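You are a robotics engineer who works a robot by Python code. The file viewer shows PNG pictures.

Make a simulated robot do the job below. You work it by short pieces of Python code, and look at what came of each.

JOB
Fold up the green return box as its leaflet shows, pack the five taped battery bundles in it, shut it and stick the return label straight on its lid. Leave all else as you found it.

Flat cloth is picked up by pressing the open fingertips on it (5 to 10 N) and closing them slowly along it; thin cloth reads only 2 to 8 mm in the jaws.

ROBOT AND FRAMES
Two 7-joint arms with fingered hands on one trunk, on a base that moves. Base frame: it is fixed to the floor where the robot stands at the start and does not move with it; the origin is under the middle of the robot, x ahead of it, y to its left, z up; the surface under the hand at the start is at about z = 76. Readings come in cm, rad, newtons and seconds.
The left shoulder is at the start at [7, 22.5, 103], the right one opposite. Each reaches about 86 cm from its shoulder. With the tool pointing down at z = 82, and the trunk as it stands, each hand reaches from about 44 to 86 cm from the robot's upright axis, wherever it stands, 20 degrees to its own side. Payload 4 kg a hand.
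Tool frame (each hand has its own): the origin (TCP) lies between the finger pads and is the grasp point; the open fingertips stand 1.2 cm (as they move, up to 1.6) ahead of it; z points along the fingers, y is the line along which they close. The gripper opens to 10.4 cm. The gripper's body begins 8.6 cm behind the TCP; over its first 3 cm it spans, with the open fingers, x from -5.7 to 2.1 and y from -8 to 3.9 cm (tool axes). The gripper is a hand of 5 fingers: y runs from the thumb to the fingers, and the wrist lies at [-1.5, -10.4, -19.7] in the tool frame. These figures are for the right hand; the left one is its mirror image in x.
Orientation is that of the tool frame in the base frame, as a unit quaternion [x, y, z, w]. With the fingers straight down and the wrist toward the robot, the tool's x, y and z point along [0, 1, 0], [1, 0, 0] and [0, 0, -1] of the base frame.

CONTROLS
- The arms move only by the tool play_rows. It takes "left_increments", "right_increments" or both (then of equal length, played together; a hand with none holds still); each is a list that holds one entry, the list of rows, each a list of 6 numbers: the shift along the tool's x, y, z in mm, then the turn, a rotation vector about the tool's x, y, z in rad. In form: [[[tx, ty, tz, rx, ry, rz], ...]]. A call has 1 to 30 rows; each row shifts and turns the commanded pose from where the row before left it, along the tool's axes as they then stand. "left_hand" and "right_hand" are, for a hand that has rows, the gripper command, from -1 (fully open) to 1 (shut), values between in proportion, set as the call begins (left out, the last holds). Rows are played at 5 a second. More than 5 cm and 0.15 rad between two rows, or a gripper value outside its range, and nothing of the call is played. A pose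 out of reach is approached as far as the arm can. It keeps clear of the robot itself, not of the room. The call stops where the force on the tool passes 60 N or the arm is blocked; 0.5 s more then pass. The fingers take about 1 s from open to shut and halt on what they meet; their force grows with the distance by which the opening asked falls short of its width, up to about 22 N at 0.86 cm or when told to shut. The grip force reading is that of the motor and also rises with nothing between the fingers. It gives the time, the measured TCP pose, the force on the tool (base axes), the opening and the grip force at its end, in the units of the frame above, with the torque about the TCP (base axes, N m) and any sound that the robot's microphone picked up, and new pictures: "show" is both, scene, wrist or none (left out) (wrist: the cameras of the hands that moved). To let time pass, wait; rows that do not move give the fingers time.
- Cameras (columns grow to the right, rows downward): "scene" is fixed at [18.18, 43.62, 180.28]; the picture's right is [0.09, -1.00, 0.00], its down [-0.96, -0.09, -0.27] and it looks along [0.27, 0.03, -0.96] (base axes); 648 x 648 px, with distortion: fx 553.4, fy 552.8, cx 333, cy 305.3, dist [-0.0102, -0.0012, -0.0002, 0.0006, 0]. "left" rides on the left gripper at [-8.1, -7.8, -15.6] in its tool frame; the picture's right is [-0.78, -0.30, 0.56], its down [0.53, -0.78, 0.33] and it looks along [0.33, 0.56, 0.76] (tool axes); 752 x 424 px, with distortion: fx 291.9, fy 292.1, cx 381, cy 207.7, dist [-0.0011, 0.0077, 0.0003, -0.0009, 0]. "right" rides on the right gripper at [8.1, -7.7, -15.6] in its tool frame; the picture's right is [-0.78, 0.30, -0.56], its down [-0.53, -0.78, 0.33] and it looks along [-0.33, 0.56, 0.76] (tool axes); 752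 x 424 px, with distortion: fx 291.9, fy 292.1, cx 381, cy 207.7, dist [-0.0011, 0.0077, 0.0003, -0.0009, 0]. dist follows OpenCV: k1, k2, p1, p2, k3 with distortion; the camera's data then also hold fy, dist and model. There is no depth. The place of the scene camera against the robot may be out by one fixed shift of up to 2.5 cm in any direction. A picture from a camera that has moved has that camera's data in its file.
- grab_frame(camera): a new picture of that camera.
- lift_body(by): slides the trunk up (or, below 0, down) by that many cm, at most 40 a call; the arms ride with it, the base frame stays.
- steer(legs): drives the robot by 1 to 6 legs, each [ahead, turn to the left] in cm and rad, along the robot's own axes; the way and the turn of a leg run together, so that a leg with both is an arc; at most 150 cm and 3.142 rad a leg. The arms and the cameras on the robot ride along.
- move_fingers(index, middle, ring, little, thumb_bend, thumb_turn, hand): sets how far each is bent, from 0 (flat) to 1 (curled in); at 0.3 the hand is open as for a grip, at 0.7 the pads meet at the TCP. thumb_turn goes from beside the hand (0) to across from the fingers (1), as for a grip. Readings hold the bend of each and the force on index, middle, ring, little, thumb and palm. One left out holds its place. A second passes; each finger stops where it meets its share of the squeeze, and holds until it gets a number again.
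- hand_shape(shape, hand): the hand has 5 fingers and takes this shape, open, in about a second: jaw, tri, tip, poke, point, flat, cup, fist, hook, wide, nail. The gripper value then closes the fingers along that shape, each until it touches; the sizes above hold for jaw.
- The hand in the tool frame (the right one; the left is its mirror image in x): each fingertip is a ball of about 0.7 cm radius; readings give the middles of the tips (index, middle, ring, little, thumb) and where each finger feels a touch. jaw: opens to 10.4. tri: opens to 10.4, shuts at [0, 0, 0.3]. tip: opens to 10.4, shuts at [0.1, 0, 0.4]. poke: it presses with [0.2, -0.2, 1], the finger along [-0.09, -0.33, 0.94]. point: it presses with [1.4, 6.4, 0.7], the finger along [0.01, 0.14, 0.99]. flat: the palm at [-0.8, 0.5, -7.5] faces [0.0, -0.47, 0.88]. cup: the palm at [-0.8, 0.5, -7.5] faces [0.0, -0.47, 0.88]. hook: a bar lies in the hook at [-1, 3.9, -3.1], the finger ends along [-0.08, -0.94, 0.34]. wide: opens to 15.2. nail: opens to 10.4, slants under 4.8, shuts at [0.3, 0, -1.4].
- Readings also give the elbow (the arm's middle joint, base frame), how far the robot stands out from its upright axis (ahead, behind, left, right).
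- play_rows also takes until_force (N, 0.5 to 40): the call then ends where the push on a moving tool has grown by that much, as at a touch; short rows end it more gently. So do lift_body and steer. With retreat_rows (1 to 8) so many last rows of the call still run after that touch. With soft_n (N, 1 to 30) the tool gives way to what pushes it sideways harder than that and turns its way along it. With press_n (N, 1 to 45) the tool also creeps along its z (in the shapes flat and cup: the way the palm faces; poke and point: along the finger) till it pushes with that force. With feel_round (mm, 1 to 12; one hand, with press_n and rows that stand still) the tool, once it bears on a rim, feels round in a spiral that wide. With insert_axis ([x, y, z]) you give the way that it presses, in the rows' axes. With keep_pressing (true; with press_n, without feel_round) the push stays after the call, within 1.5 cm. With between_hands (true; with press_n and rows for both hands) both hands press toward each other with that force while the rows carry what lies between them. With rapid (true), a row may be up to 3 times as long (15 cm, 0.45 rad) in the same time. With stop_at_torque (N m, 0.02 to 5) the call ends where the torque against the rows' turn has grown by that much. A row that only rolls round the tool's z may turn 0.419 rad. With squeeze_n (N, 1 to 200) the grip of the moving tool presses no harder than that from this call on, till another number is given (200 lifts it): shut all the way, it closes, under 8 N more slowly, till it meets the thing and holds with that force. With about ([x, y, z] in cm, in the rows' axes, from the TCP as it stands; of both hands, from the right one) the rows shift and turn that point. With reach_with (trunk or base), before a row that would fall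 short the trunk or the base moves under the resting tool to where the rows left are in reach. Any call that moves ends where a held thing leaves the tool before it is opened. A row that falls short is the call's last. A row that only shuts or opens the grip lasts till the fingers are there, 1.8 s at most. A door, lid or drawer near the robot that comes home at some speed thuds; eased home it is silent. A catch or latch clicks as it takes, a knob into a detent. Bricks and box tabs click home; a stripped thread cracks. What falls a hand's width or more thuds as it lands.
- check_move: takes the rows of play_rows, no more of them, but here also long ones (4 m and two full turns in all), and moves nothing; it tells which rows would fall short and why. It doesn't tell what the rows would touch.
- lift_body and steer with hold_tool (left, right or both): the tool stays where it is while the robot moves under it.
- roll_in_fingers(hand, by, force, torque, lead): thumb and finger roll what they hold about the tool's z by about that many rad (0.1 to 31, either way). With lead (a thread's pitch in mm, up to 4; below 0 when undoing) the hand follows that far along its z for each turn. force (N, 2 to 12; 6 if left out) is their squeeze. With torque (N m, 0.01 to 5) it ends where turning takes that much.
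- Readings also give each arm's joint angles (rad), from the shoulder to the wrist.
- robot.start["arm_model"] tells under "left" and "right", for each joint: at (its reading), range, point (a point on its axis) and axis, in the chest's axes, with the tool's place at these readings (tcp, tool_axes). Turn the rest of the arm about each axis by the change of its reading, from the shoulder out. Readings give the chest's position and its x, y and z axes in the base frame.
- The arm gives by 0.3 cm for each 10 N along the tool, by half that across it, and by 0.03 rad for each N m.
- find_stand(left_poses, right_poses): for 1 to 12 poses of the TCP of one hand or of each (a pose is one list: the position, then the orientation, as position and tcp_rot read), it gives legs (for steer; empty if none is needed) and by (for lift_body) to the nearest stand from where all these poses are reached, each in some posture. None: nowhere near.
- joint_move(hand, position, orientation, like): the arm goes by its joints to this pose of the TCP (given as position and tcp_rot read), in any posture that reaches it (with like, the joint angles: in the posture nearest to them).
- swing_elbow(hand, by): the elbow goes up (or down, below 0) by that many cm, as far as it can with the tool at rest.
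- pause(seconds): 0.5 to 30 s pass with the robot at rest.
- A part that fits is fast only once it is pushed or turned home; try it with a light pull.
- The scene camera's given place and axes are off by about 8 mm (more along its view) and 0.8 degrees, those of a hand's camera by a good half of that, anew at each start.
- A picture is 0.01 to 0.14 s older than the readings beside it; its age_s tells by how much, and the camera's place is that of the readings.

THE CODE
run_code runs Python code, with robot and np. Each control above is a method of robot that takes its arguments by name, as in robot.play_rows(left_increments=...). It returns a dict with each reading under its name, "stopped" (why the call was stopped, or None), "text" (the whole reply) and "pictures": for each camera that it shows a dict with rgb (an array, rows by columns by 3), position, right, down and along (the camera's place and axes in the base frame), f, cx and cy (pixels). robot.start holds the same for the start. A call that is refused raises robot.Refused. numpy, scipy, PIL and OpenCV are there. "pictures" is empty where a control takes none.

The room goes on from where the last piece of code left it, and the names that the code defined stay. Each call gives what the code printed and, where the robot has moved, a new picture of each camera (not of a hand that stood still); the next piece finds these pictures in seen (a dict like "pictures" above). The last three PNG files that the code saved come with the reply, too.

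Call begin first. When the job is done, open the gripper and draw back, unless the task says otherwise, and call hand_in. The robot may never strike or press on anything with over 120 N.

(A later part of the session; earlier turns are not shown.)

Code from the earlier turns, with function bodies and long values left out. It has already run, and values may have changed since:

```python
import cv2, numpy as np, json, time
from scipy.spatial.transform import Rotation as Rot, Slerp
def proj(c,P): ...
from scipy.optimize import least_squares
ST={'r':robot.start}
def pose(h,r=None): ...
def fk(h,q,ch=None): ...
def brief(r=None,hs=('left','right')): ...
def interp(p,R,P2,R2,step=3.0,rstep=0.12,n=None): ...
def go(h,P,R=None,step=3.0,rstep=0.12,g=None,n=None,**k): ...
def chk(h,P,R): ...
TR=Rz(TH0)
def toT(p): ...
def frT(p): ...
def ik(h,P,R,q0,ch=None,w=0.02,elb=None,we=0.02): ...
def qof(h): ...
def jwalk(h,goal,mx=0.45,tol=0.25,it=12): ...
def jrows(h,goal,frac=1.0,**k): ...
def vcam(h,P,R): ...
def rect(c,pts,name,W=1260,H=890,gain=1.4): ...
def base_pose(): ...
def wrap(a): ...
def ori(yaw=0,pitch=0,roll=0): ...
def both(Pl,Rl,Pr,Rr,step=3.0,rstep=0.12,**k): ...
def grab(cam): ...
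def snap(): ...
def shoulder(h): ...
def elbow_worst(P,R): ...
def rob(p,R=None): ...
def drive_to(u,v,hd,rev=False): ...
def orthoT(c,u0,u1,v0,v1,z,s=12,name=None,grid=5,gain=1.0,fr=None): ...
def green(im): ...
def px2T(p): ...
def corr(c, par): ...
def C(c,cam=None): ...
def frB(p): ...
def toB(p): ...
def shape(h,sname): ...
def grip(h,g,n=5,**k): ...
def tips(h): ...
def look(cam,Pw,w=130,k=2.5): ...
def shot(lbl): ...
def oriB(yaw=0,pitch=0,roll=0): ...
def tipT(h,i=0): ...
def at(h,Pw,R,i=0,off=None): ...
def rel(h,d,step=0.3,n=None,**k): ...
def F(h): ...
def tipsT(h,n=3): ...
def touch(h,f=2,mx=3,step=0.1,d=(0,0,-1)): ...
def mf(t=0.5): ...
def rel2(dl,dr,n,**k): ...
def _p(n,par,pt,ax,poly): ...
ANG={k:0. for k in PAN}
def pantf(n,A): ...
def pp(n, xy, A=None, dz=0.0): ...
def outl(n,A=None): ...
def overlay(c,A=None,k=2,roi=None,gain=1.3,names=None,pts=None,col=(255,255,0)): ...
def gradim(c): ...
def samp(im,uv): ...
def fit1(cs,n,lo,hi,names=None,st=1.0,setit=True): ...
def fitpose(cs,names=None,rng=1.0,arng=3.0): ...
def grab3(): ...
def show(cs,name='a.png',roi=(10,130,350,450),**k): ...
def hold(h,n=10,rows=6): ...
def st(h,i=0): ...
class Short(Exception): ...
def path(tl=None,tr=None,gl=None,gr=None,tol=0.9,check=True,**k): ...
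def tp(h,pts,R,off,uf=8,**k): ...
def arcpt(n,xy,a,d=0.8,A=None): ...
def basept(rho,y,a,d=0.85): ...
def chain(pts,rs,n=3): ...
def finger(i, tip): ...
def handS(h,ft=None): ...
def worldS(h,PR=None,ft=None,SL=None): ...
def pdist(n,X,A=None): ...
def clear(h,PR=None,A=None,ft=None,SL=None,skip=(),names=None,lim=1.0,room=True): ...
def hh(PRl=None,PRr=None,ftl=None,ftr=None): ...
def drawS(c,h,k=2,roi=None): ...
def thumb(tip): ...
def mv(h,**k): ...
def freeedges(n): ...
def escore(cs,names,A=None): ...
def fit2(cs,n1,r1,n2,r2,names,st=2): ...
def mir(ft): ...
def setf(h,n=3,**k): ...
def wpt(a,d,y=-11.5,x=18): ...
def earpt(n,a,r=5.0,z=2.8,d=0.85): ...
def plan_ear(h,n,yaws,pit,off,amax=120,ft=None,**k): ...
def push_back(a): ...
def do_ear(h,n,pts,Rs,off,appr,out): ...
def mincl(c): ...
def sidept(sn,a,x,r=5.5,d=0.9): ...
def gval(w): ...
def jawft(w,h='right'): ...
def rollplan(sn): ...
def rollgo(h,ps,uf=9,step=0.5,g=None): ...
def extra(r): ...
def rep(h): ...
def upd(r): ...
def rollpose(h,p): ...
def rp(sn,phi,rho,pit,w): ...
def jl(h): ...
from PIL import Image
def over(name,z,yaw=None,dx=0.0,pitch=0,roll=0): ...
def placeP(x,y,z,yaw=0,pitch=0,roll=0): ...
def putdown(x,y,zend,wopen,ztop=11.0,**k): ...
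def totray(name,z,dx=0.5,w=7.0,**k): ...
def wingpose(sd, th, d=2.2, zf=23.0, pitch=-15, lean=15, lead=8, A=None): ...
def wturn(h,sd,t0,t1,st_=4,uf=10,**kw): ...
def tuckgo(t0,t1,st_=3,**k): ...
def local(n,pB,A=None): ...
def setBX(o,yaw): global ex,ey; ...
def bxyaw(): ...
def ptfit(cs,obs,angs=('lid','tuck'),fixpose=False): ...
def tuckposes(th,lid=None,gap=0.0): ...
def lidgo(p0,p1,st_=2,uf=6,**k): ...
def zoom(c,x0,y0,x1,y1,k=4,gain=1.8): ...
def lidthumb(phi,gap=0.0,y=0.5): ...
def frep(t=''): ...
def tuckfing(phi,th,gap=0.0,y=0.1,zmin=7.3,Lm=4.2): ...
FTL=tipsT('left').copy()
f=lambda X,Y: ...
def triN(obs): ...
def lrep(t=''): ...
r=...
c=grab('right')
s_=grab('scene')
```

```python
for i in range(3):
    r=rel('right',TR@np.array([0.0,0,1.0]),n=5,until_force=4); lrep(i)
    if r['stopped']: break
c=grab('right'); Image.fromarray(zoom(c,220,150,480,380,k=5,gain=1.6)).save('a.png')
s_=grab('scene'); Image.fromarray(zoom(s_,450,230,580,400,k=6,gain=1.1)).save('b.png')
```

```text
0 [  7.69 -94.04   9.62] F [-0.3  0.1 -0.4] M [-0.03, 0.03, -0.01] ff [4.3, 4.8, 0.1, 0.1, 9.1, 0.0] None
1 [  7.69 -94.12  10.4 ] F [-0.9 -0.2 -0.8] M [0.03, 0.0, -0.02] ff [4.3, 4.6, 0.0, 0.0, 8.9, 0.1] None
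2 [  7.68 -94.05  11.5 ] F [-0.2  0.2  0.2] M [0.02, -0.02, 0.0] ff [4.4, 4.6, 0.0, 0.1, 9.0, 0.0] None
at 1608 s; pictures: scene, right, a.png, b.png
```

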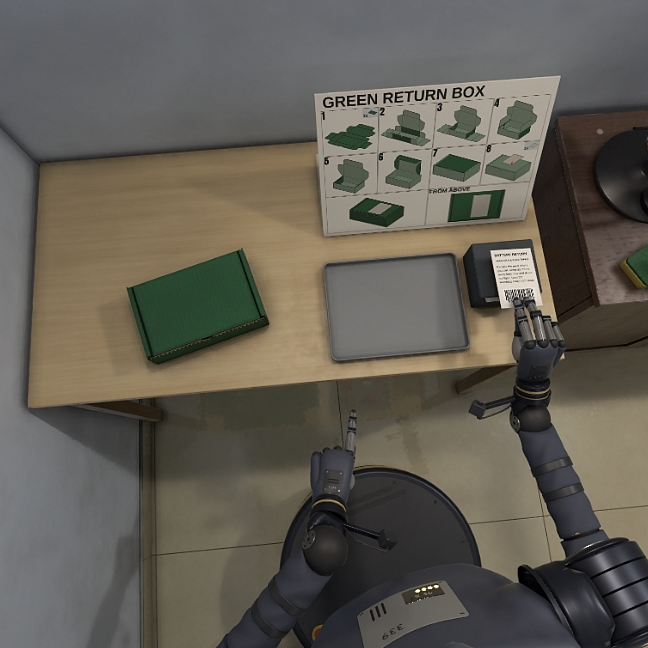

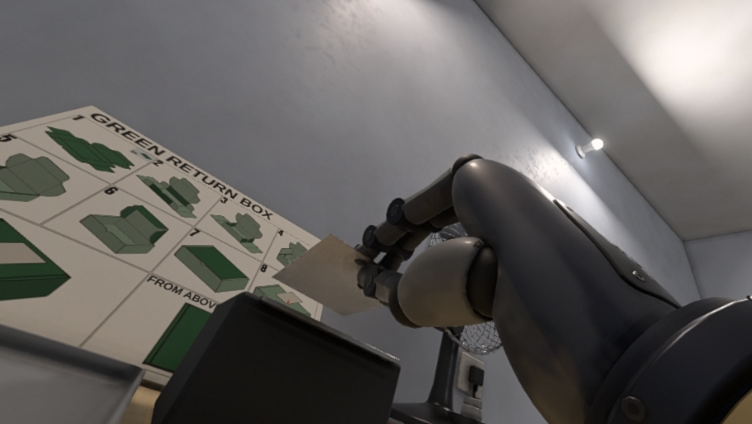

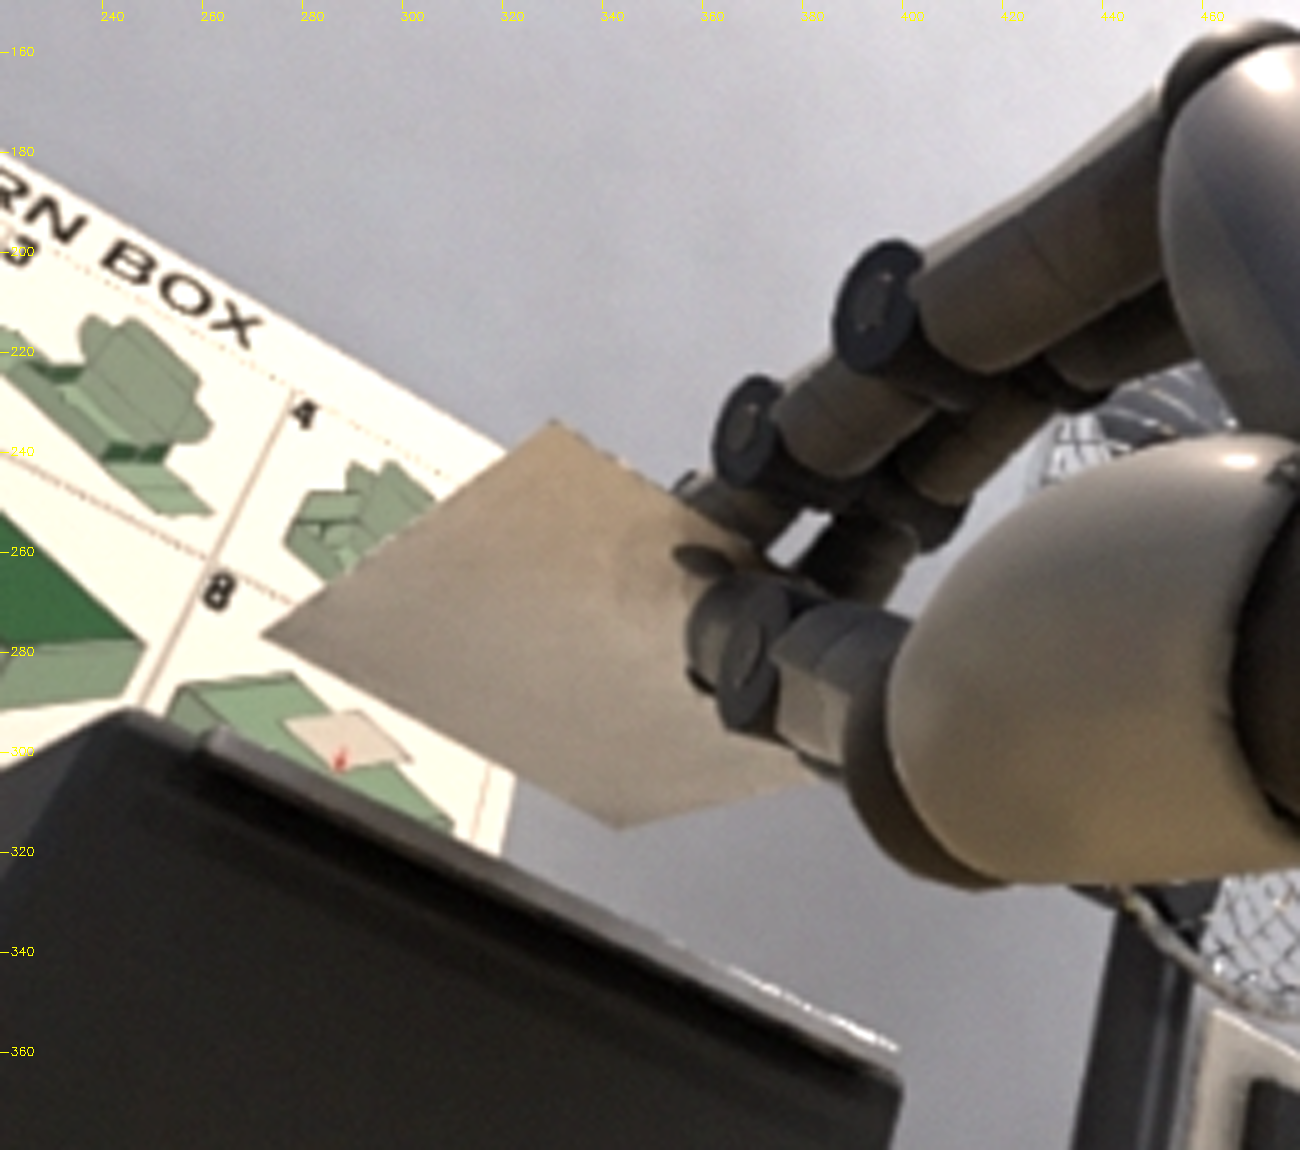

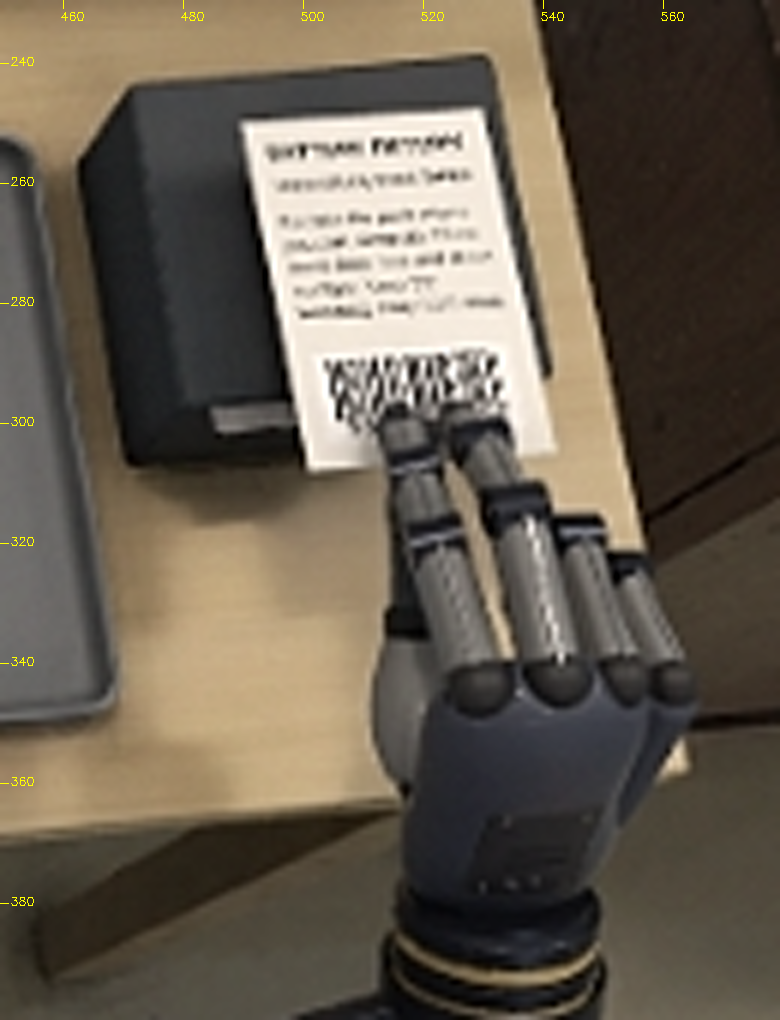

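```python
LW,LH=7.58,11.38
LCOR={'nl':[-LH/2,LW/2,0],'nr':[-LH/2,-LW/2,0],'fl':[LH/2,LW/2,0],'fr':[LH/2,-LW/2,0]}
def labfit(obs,P0,R0):
    def res(x):
        R=Rot.from_rotvec(x[3:]).as_matrix()@R0; e=[]
        for cc,k,uv in obs: e+=list(np.array(proj(cc,P0+x[:3]+R@np.array(LCOR[k]))).reshape(2)-uv)
        return np.array(e)
    s=least_squares(res,np.zeros(6)); print('res',np.round(s.fun,1))
    return P0+s.x[:3],Rot.from_rotvec(s.x[3:]).as_matrix()@R0
cr,csn=C(c),C(s_)
PLb,RLb=labfit([(cr,'nl',(330,233.5)),(cr,'fl',(271.5,276.5)),(cr,'fr',(343,315)),(csn,'fl',(489.5,249.7)),(csn,'fr',(530,247.5)),(csn,'nl',(501,308)),(csn,'nr',(542,305))],frT([12.5,-94.2,11]),TR.copy())
print(toT(PLb),Rot.from_matrix(TR.T@RLb).as_euler('ZYX',degrees=True))
p,A=c['pose']; LIH=(A.T@(PLb-p),A.T@RLb); print(LIH)
print({k:np.round(LIH[0]+LIH[1]@np.array(v),2) for k,v in LCOR.items()}); print(tipsT('right'))
```

```text
res [-0.   0.  -0.1 -0.2  0.4  0.1  0.1  0.2 -0.5 -0.  -0.1 -0.2  0.2 -0.1]
[ 12.77 -94.42  10.98] [-1.72  4.46  1.7 ]
(array([-0.3 , -0.49,  5.1 ]), array([[-0.02,  1.  , -0.03],
       [-0.07,  0.03,  1.  ],
       [ 1.  ,  0.02,  0.07]]))
{'nl': array([ 3.58,  0.02, -0.51]), 'nr': array([-4.  , -0.18, -0.65]), 'fl': array([ 3.4 , -0.8 , 10.84]), 'fr': array([-4.18, -1.  , 10.7 ])}
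[[ 0.99  0.4   0.41]
 [-0.88  0.45  0.37]
 [-2.5  -0.41 -6.52]
 [-3.69 -0.64 -7.09]
 [ 0.04 -0.77  0.33]]
at 1610 s; pictures: scene
```

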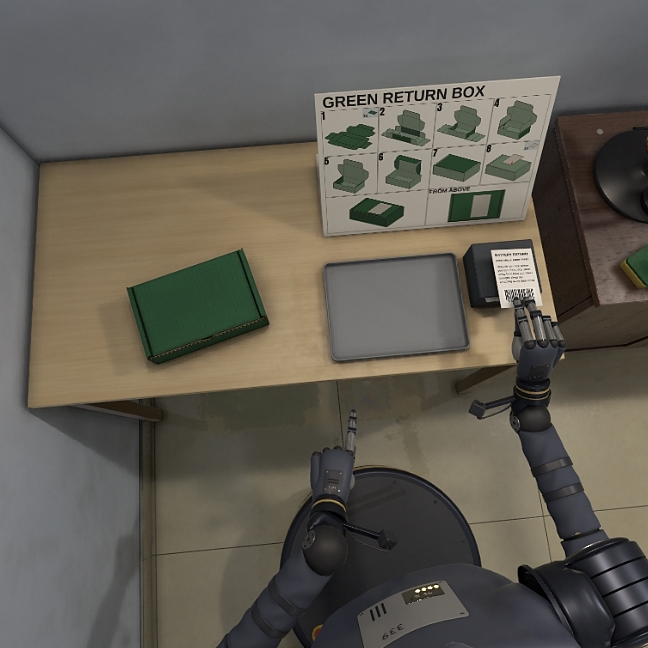

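```python
go('right',frT([3,-90,14]),ori(3,88),step=1.2)
go('right',frT([0,-84,14]),ori(10,84),step=1.5); jl('right')
r=upd(robot.lift_body(by=17)); print(toT(pose('right')[0]),toT(pose('left')[0]),toT(ST['r']['right_elbow']),toT(ST['r']['left_elbow']))
p,A=pose('right'); print('wrist',toT(p+A@np.array([-1.5,-10.4,-19.7])), 'left low',toT(tips('left'))[:,2].min())
c=grab('right'); Image.fromarray(zoom(c,220,150,480,380,k=5,gain=1.6)).save('a.png')
```

```text
right [-0.65  0.26  0.    2.13  0.48  0.67 -0.32] elbT [-48.75 -99.89  11.12]
[ -0.03 -84.07  31.  ] [-15.86 -59.28  10.77] [ -48.57 -100.53   27.85] [-50.31 -33.28  23.41]
wrist [-20.18 -89.16  22.83] left low 13.923644292605301
at 1615 s; pictures: scene, right, left, a.png
```

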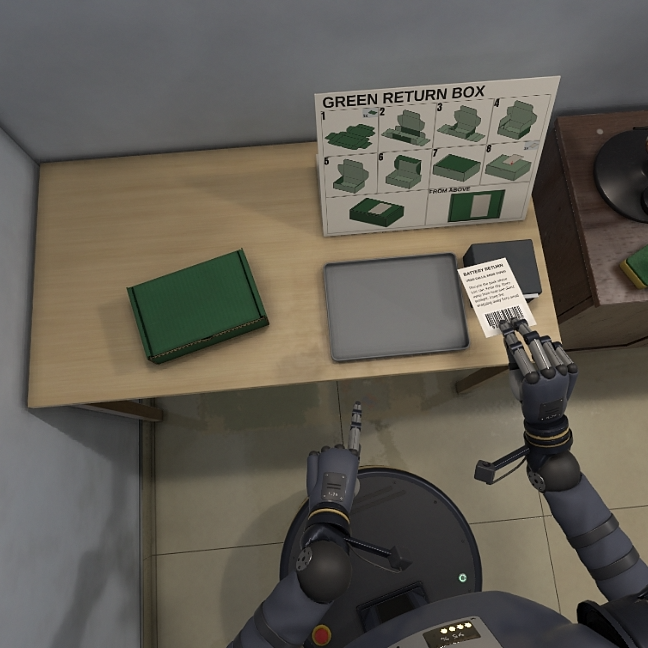

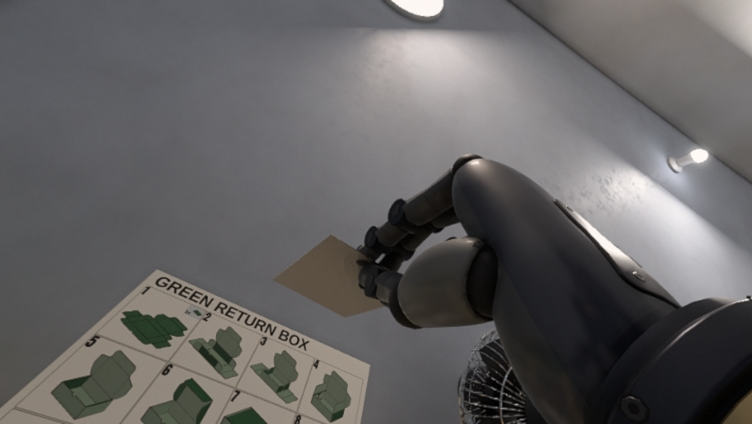

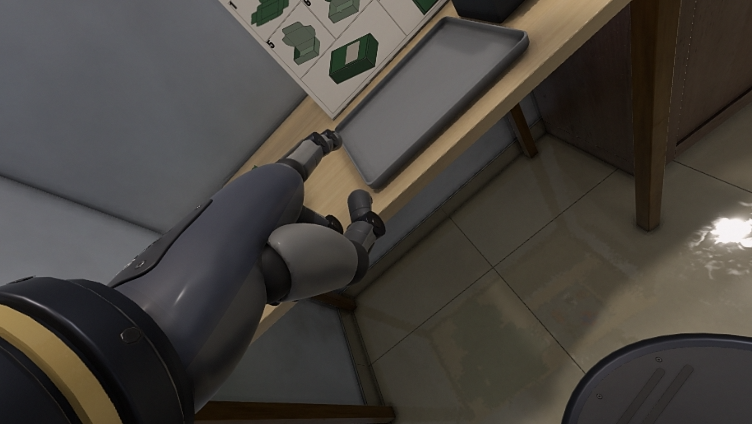

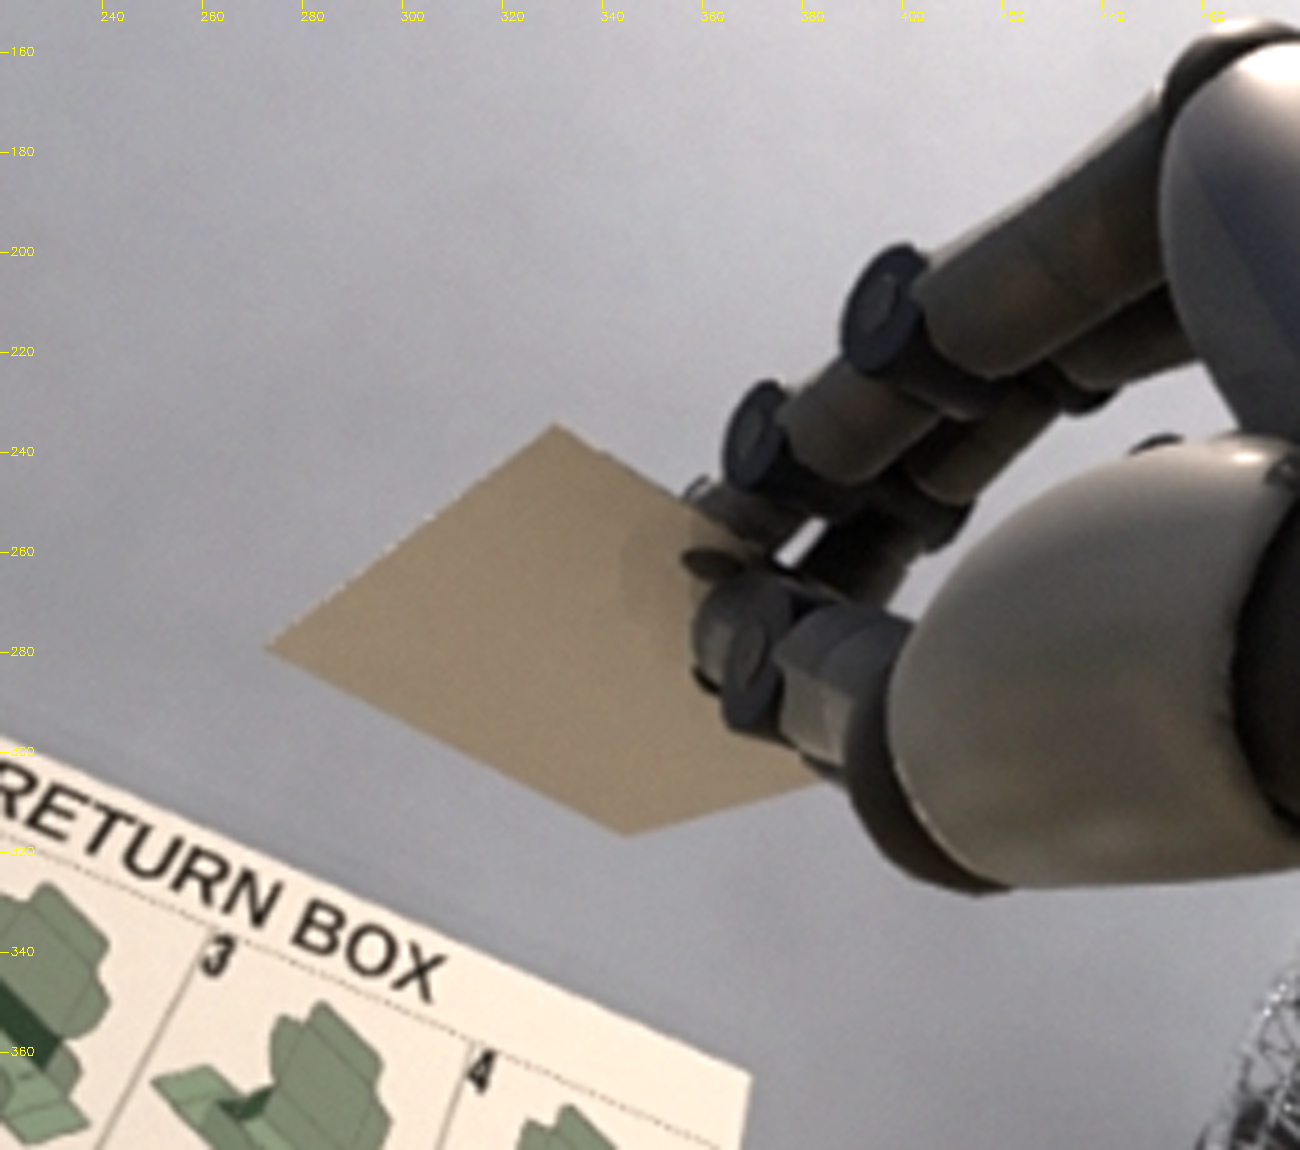

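```python
drive_to(-38.5,-52.5,17)
print(toT(pose('right')[0]),toT(pose('left')[0])); jl('left'); jl('right'); print(ST['r']['chest position'])
cs=grab3(); show(cs)
```

```text
None [-38.26 -52.48] 16.487382607253352
[  7.88 -67.03  31.09] [ -9.21 -42.97  10.8 ]
left [-0.15  0.42 -0.95  2.22 -0.35 -1.1   0.64] elbT [-45.27 -18.48  24.08]
right [-0.66  0.27  0.    2.14  0.5   0.67 -0.33] elbT [-40.02 -85.61  27.89]
[-6.04, 42.38, 130.4]
at 1622 s; pictures: scene, right, left, a.png
```

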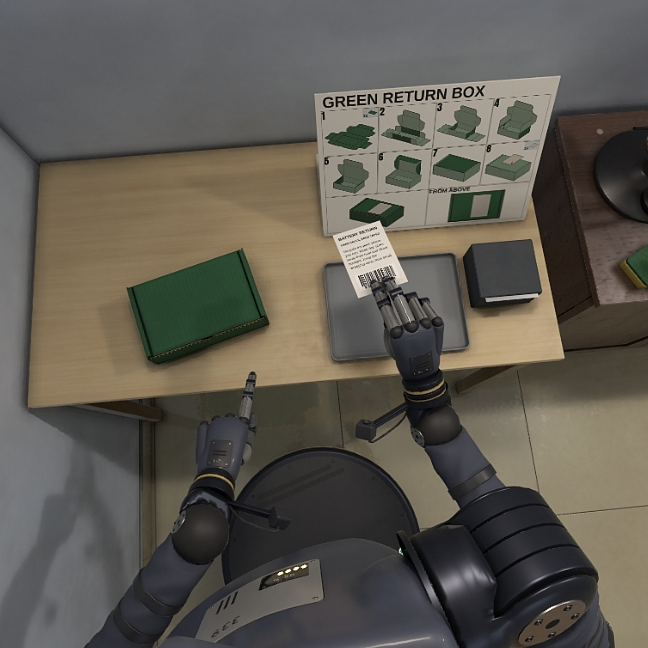

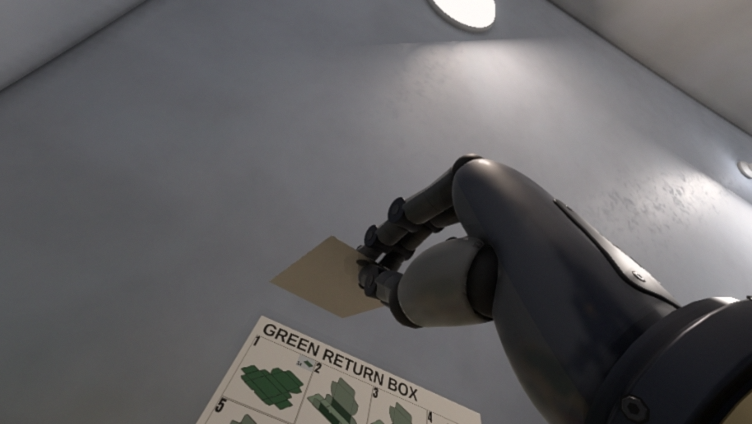

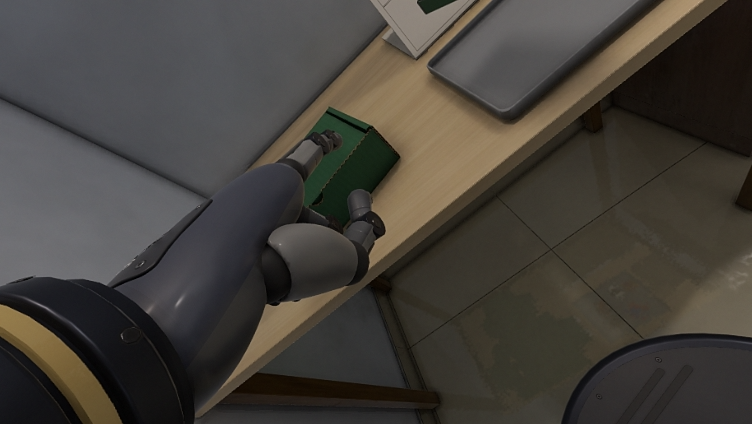

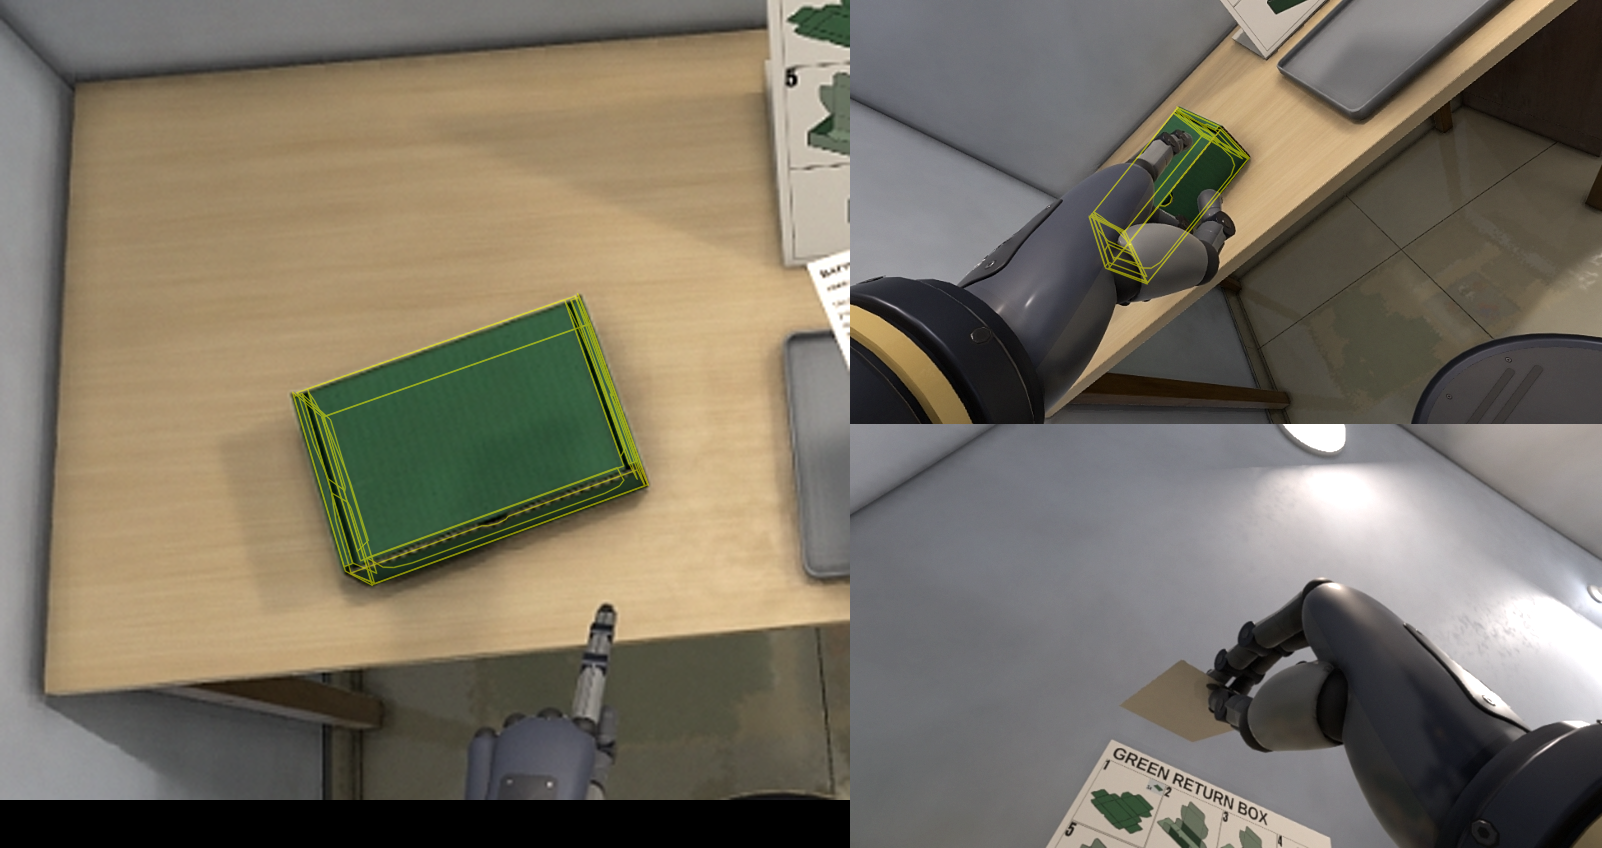

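```python
import inspect
cs=grab3()
brief()
print(LIH, LW, LH)
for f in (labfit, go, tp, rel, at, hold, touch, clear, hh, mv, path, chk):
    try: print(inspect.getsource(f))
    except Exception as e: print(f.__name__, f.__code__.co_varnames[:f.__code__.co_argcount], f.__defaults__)
show(cs)
```

```text
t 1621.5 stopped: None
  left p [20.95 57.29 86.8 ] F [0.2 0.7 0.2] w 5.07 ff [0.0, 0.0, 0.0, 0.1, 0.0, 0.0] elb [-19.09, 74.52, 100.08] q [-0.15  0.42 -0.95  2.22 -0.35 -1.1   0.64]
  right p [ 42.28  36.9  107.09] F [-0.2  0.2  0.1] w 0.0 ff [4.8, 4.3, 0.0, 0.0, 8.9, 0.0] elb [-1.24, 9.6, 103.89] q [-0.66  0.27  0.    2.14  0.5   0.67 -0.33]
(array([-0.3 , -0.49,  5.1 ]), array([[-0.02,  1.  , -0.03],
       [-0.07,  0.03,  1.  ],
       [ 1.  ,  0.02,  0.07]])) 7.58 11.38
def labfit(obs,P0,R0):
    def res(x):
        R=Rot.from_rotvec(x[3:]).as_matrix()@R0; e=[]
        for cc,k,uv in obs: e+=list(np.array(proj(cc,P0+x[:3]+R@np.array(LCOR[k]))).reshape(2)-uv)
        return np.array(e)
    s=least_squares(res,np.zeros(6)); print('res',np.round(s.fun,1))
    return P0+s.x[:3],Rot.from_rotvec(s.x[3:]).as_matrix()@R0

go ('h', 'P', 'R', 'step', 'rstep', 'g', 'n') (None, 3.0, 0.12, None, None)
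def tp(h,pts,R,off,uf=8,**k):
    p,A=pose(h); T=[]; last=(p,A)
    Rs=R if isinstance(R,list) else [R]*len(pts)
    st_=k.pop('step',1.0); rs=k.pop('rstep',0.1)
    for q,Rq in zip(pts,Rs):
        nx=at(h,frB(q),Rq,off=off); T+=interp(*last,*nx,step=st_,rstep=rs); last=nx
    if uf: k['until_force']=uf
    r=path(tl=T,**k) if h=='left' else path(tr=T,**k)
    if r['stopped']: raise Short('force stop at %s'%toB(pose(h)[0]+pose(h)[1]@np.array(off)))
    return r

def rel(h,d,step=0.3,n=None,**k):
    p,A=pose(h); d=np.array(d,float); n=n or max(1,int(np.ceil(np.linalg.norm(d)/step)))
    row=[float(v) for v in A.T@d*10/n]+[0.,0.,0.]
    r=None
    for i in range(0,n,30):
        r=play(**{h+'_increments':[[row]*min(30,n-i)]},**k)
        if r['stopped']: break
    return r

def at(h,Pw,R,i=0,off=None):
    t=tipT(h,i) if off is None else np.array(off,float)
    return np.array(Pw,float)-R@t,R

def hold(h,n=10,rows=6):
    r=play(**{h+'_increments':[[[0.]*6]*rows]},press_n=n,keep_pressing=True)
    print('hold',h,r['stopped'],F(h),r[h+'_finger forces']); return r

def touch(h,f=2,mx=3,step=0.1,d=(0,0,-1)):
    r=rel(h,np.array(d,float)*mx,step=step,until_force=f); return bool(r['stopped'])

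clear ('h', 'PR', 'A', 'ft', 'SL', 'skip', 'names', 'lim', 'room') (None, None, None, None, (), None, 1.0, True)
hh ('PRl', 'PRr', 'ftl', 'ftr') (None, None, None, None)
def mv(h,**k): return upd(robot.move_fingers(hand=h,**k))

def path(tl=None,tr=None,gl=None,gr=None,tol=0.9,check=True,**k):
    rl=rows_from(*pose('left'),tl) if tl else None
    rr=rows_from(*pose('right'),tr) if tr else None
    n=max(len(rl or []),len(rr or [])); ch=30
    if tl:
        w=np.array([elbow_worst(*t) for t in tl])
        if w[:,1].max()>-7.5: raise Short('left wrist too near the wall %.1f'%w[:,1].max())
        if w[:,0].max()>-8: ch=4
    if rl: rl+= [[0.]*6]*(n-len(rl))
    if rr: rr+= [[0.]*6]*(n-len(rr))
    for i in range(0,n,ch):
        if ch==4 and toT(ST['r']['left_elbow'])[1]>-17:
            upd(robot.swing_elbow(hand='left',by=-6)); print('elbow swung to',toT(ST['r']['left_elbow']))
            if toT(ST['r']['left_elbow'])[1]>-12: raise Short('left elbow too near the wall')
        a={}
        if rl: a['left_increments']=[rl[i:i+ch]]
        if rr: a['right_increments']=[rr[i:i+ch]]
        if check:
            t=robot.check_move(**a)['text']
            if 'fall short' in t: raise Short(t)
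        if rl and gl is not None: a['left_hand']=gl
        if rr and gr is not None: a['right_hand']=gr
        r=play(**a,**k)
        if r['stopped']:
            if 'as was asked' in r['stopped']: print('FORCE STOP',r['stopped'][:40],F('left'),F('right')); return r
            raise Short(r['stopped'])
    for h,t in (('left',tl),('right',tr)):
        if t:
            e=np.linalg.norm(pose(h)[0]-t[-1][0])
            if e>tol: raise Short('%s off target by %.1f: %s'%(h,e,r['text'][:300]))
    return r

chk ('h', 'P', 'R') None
at 1622 s; pictures: a.png
```

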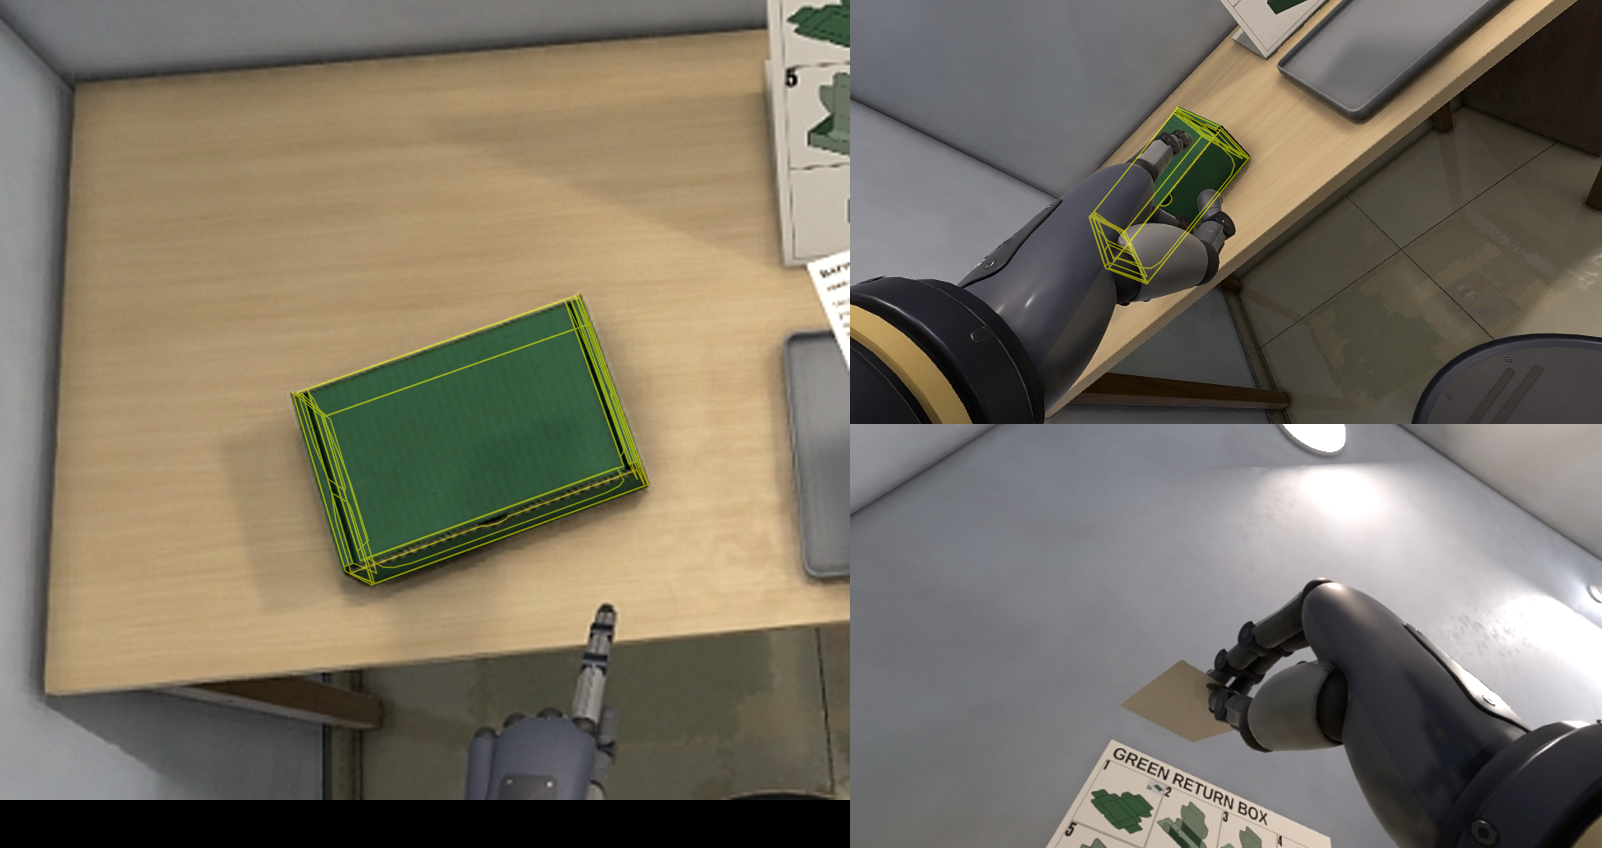

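```python
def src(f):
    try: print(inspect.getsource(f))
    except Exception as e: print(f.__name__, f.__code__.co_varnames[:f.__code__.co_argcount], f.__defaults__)
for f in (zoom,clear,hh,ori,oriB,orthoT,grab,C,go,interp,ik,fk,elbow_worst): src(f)
print(LCOR)
p,A=pose('right'); P0=p+A@LIH[0]; R0=A@LIH[1]
for k in LCOR:
    print(k, proj(C(cs[0]),P0+R0@np.array(LCOR[k])), proj(C(cs[2]),P0+R0@np.array(LCOR[k])))
from PIL import Image
Image.fromarray(cs[0]['rgb']).resize((1296,1296),Image.LANCZOS).save('s.png')
zoom(cs[2],250,210,410,340,8).save('z.png')
print(tipsT('right'), tipsT('left'))
```

```text
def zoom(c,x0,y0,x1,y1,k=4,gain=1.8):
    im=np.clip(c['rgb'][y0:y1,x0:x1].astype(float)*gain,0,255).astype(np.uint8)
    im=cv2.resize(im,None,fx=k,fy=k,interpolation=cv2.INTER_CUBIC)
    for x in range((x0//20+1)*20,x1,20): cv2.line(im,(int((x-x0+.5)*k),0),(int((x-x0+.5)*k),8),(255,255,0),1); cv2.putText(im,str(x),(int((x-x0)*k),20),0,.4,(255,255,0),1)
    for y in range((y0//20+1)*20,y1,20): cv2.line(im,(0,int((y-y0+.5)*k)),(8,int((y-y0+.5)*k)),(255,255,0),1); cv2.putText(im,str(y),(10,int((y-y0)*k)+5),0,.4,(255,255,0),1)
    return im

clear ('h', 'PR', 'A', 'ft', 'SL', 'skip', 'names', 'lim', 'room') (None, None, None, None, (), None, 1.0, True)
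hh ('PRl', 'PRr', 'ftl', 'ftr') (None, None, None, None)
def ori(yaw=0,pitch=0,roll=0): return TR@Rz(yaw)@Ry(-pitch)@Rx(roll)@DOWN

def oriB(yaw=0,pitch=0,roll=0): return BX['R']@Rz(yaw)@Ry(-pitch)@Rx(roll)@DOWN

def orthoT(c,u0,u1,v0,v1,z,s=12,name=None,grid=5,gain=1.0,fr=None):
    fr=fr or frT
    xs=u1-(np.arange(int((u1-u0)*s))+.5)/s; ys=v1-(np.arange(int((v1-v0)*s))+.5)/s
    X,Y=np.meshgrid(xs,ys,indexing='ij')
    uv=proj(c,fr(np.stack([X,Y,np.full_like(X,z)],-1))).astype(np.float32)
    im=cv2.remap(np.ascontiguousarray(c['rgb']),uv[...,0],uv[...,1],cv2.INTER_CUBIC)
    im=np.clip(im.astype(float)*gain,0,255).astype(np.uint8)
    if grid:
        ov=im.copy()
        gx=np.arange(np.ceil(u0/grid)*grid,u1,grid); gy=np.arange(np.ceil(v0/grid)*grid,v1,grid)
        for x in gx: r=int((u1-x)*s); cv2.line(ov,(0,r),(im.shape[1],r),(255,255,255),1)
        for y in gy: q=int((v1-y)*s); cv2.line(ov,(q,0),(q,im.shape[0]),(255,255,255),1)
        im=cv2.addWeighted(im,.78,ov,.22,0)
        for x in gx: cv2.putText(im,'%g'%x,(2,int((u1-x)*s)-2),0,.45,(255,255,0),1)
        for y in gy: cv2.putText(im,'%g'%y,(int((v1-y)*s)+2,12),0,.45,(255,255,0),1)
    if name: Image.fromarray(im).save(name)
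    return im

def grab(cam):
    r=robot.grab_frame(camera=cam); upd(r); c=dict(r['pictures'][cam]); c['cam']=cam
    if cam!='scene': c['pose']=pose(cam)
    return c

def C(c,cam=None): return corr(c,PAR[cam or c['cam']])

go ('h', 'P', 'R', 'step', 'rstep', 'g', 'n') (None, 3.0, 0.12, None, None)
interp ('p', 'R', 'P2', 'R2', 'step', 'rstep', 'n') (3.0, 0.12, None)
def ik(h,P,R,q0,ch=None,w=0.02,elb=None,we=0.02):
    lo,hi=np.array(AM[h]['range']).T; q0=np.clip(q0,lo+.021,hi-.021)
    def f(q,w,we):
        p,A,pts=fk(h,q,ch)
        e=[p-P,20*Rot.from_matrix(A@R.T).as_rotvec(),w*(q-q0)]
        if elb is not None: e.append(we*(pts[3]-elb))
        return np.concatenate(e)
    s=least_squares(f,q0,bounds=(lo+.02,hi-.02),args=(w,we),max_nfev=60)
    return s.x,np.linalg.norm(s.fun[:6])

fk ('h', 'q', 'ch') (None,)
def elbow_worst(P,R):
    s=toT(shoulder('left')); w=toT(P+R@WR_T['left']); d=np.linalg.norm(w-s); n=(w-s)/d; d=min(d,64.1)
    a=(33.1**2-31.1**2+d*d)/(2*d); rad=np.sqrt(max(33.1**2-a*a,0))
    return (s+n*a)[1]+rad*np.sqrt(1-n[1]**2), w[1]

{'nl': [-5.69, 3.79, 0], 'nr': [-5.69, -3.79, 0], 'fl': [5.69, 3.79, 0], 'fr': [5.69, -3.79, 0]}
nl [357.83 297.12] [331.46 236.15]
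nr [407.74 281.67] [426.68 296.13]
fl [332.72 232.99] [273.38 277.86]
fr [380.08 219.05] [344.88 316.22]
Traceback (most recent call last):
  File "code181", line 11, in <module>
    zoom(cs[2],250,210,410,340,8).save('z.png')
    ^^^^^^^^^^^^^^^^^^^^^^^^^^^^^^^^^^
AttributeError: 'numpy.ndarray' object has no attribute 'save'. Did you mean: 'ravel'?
at 1622 s; pictures: s.png
```

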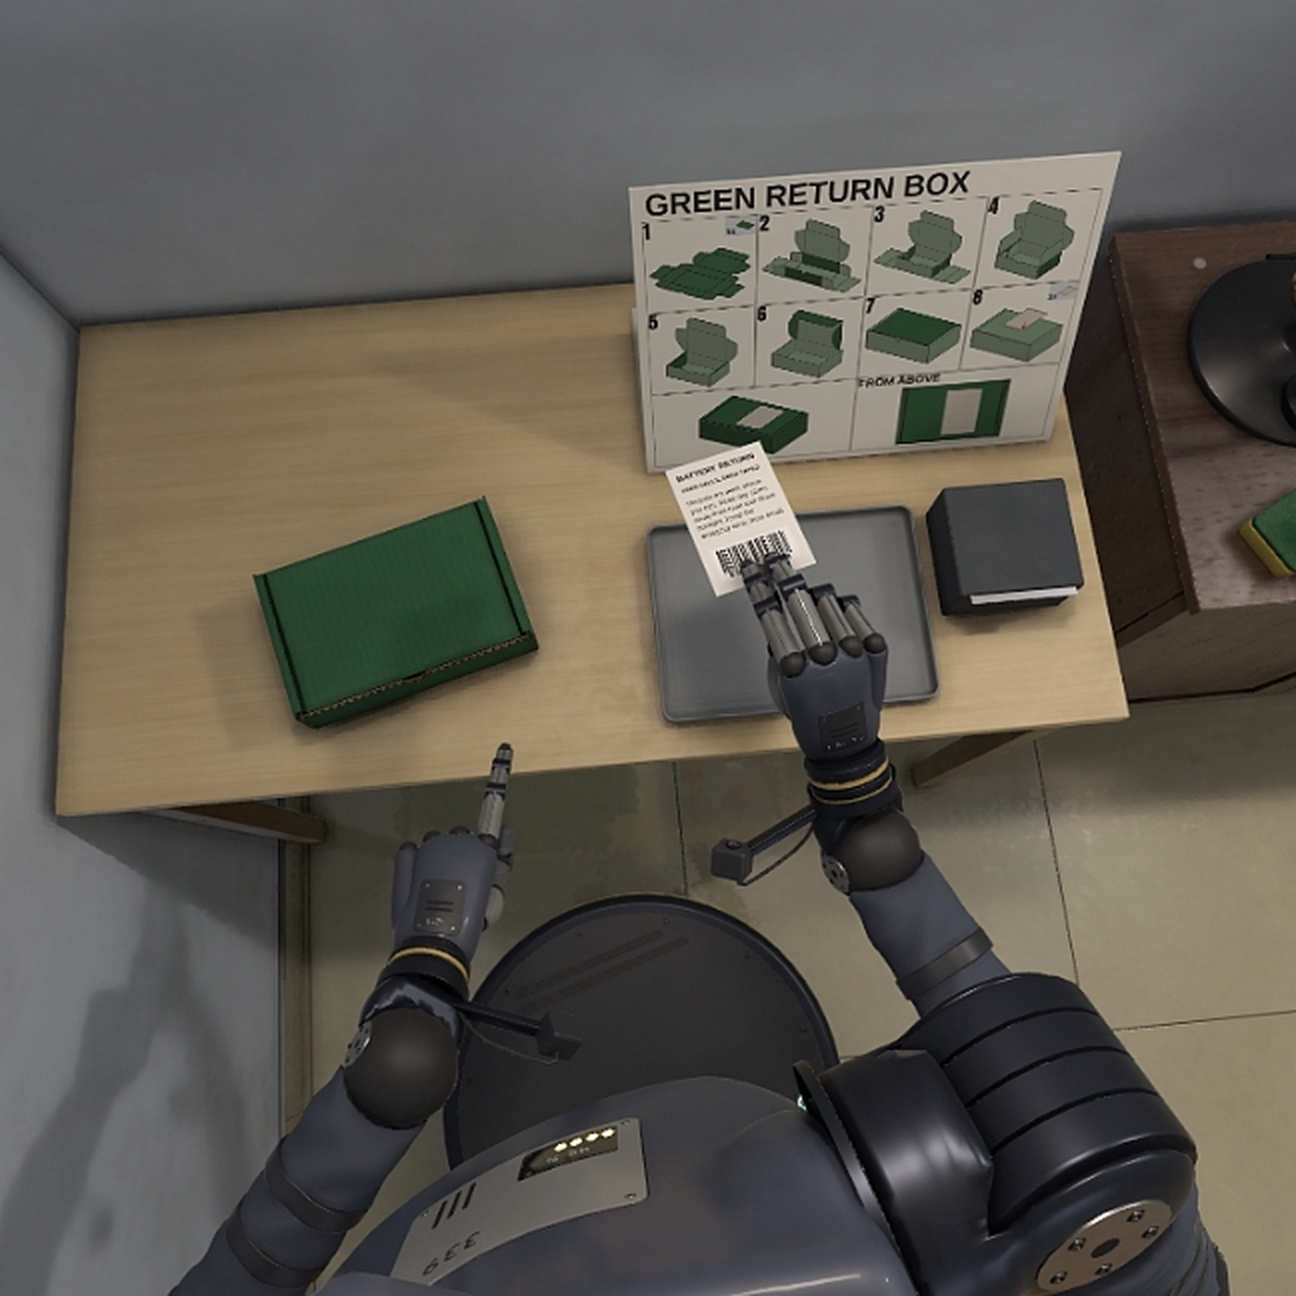

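```python
a=zoom(cs[2],250,215,410,335,6,1.4); b=zoom(cs[0],320,205,420,310,7,1.0)
H=max(a.shape[0],b.shape[0]); im=np.zeros((H,a.shape[1]+b.shape[1],3),np.uint8); im[:a.shape[0],:a.shape[1]]=a; im[:b.shape[0],a.shape[1]:]=b
Image.fromarray(im).save('z.png')
print(tipsT('right'), tipsT('left'))
print(type(FTL), FTL if not hasattr(FTL,'shape') else FTL.shape)
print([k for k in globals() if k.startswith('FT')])
print(clear.__doc__, hh.__doc__)
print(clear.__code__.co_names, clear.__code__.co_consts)
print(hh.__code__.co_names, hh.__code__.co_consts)
print(ANG)
```

```text
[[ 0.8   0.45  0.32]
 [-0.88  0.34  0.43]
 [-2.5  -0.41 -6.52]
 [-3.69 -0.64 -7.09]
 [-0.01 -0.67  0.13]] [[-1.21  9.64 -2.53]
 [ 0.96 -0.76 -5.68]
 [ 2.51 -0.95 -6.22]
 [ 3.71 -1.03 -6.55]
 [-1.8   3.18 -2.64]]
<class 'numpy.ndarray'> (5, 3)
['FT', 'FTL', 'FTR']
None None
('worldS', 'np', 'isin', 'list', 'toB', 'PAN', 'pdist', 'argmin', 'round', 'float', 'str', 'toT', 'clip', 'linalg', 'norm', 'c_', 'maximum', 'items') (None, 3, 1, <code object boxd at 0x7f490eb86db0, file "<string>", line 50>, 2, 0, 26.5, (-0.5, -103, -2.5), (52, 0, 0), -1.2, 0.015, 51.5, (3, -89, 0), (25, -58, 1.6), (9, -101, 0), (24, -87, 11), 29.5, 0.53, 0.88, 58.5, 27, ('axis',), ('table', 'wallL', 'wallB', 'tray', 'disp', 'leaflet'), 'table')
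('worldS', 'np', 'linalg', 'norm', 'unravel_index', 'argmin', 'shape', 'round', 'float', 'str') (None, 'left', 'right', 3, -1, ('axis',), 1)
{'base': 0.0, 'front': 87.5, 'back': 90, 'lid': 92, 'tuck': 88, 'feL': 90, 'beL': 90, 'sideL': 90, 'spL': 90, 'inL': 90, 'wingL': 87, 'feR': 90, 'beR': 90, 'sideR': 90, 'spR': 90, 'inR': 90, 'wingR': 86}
at 1625 s; pictures: scene, z.png
```

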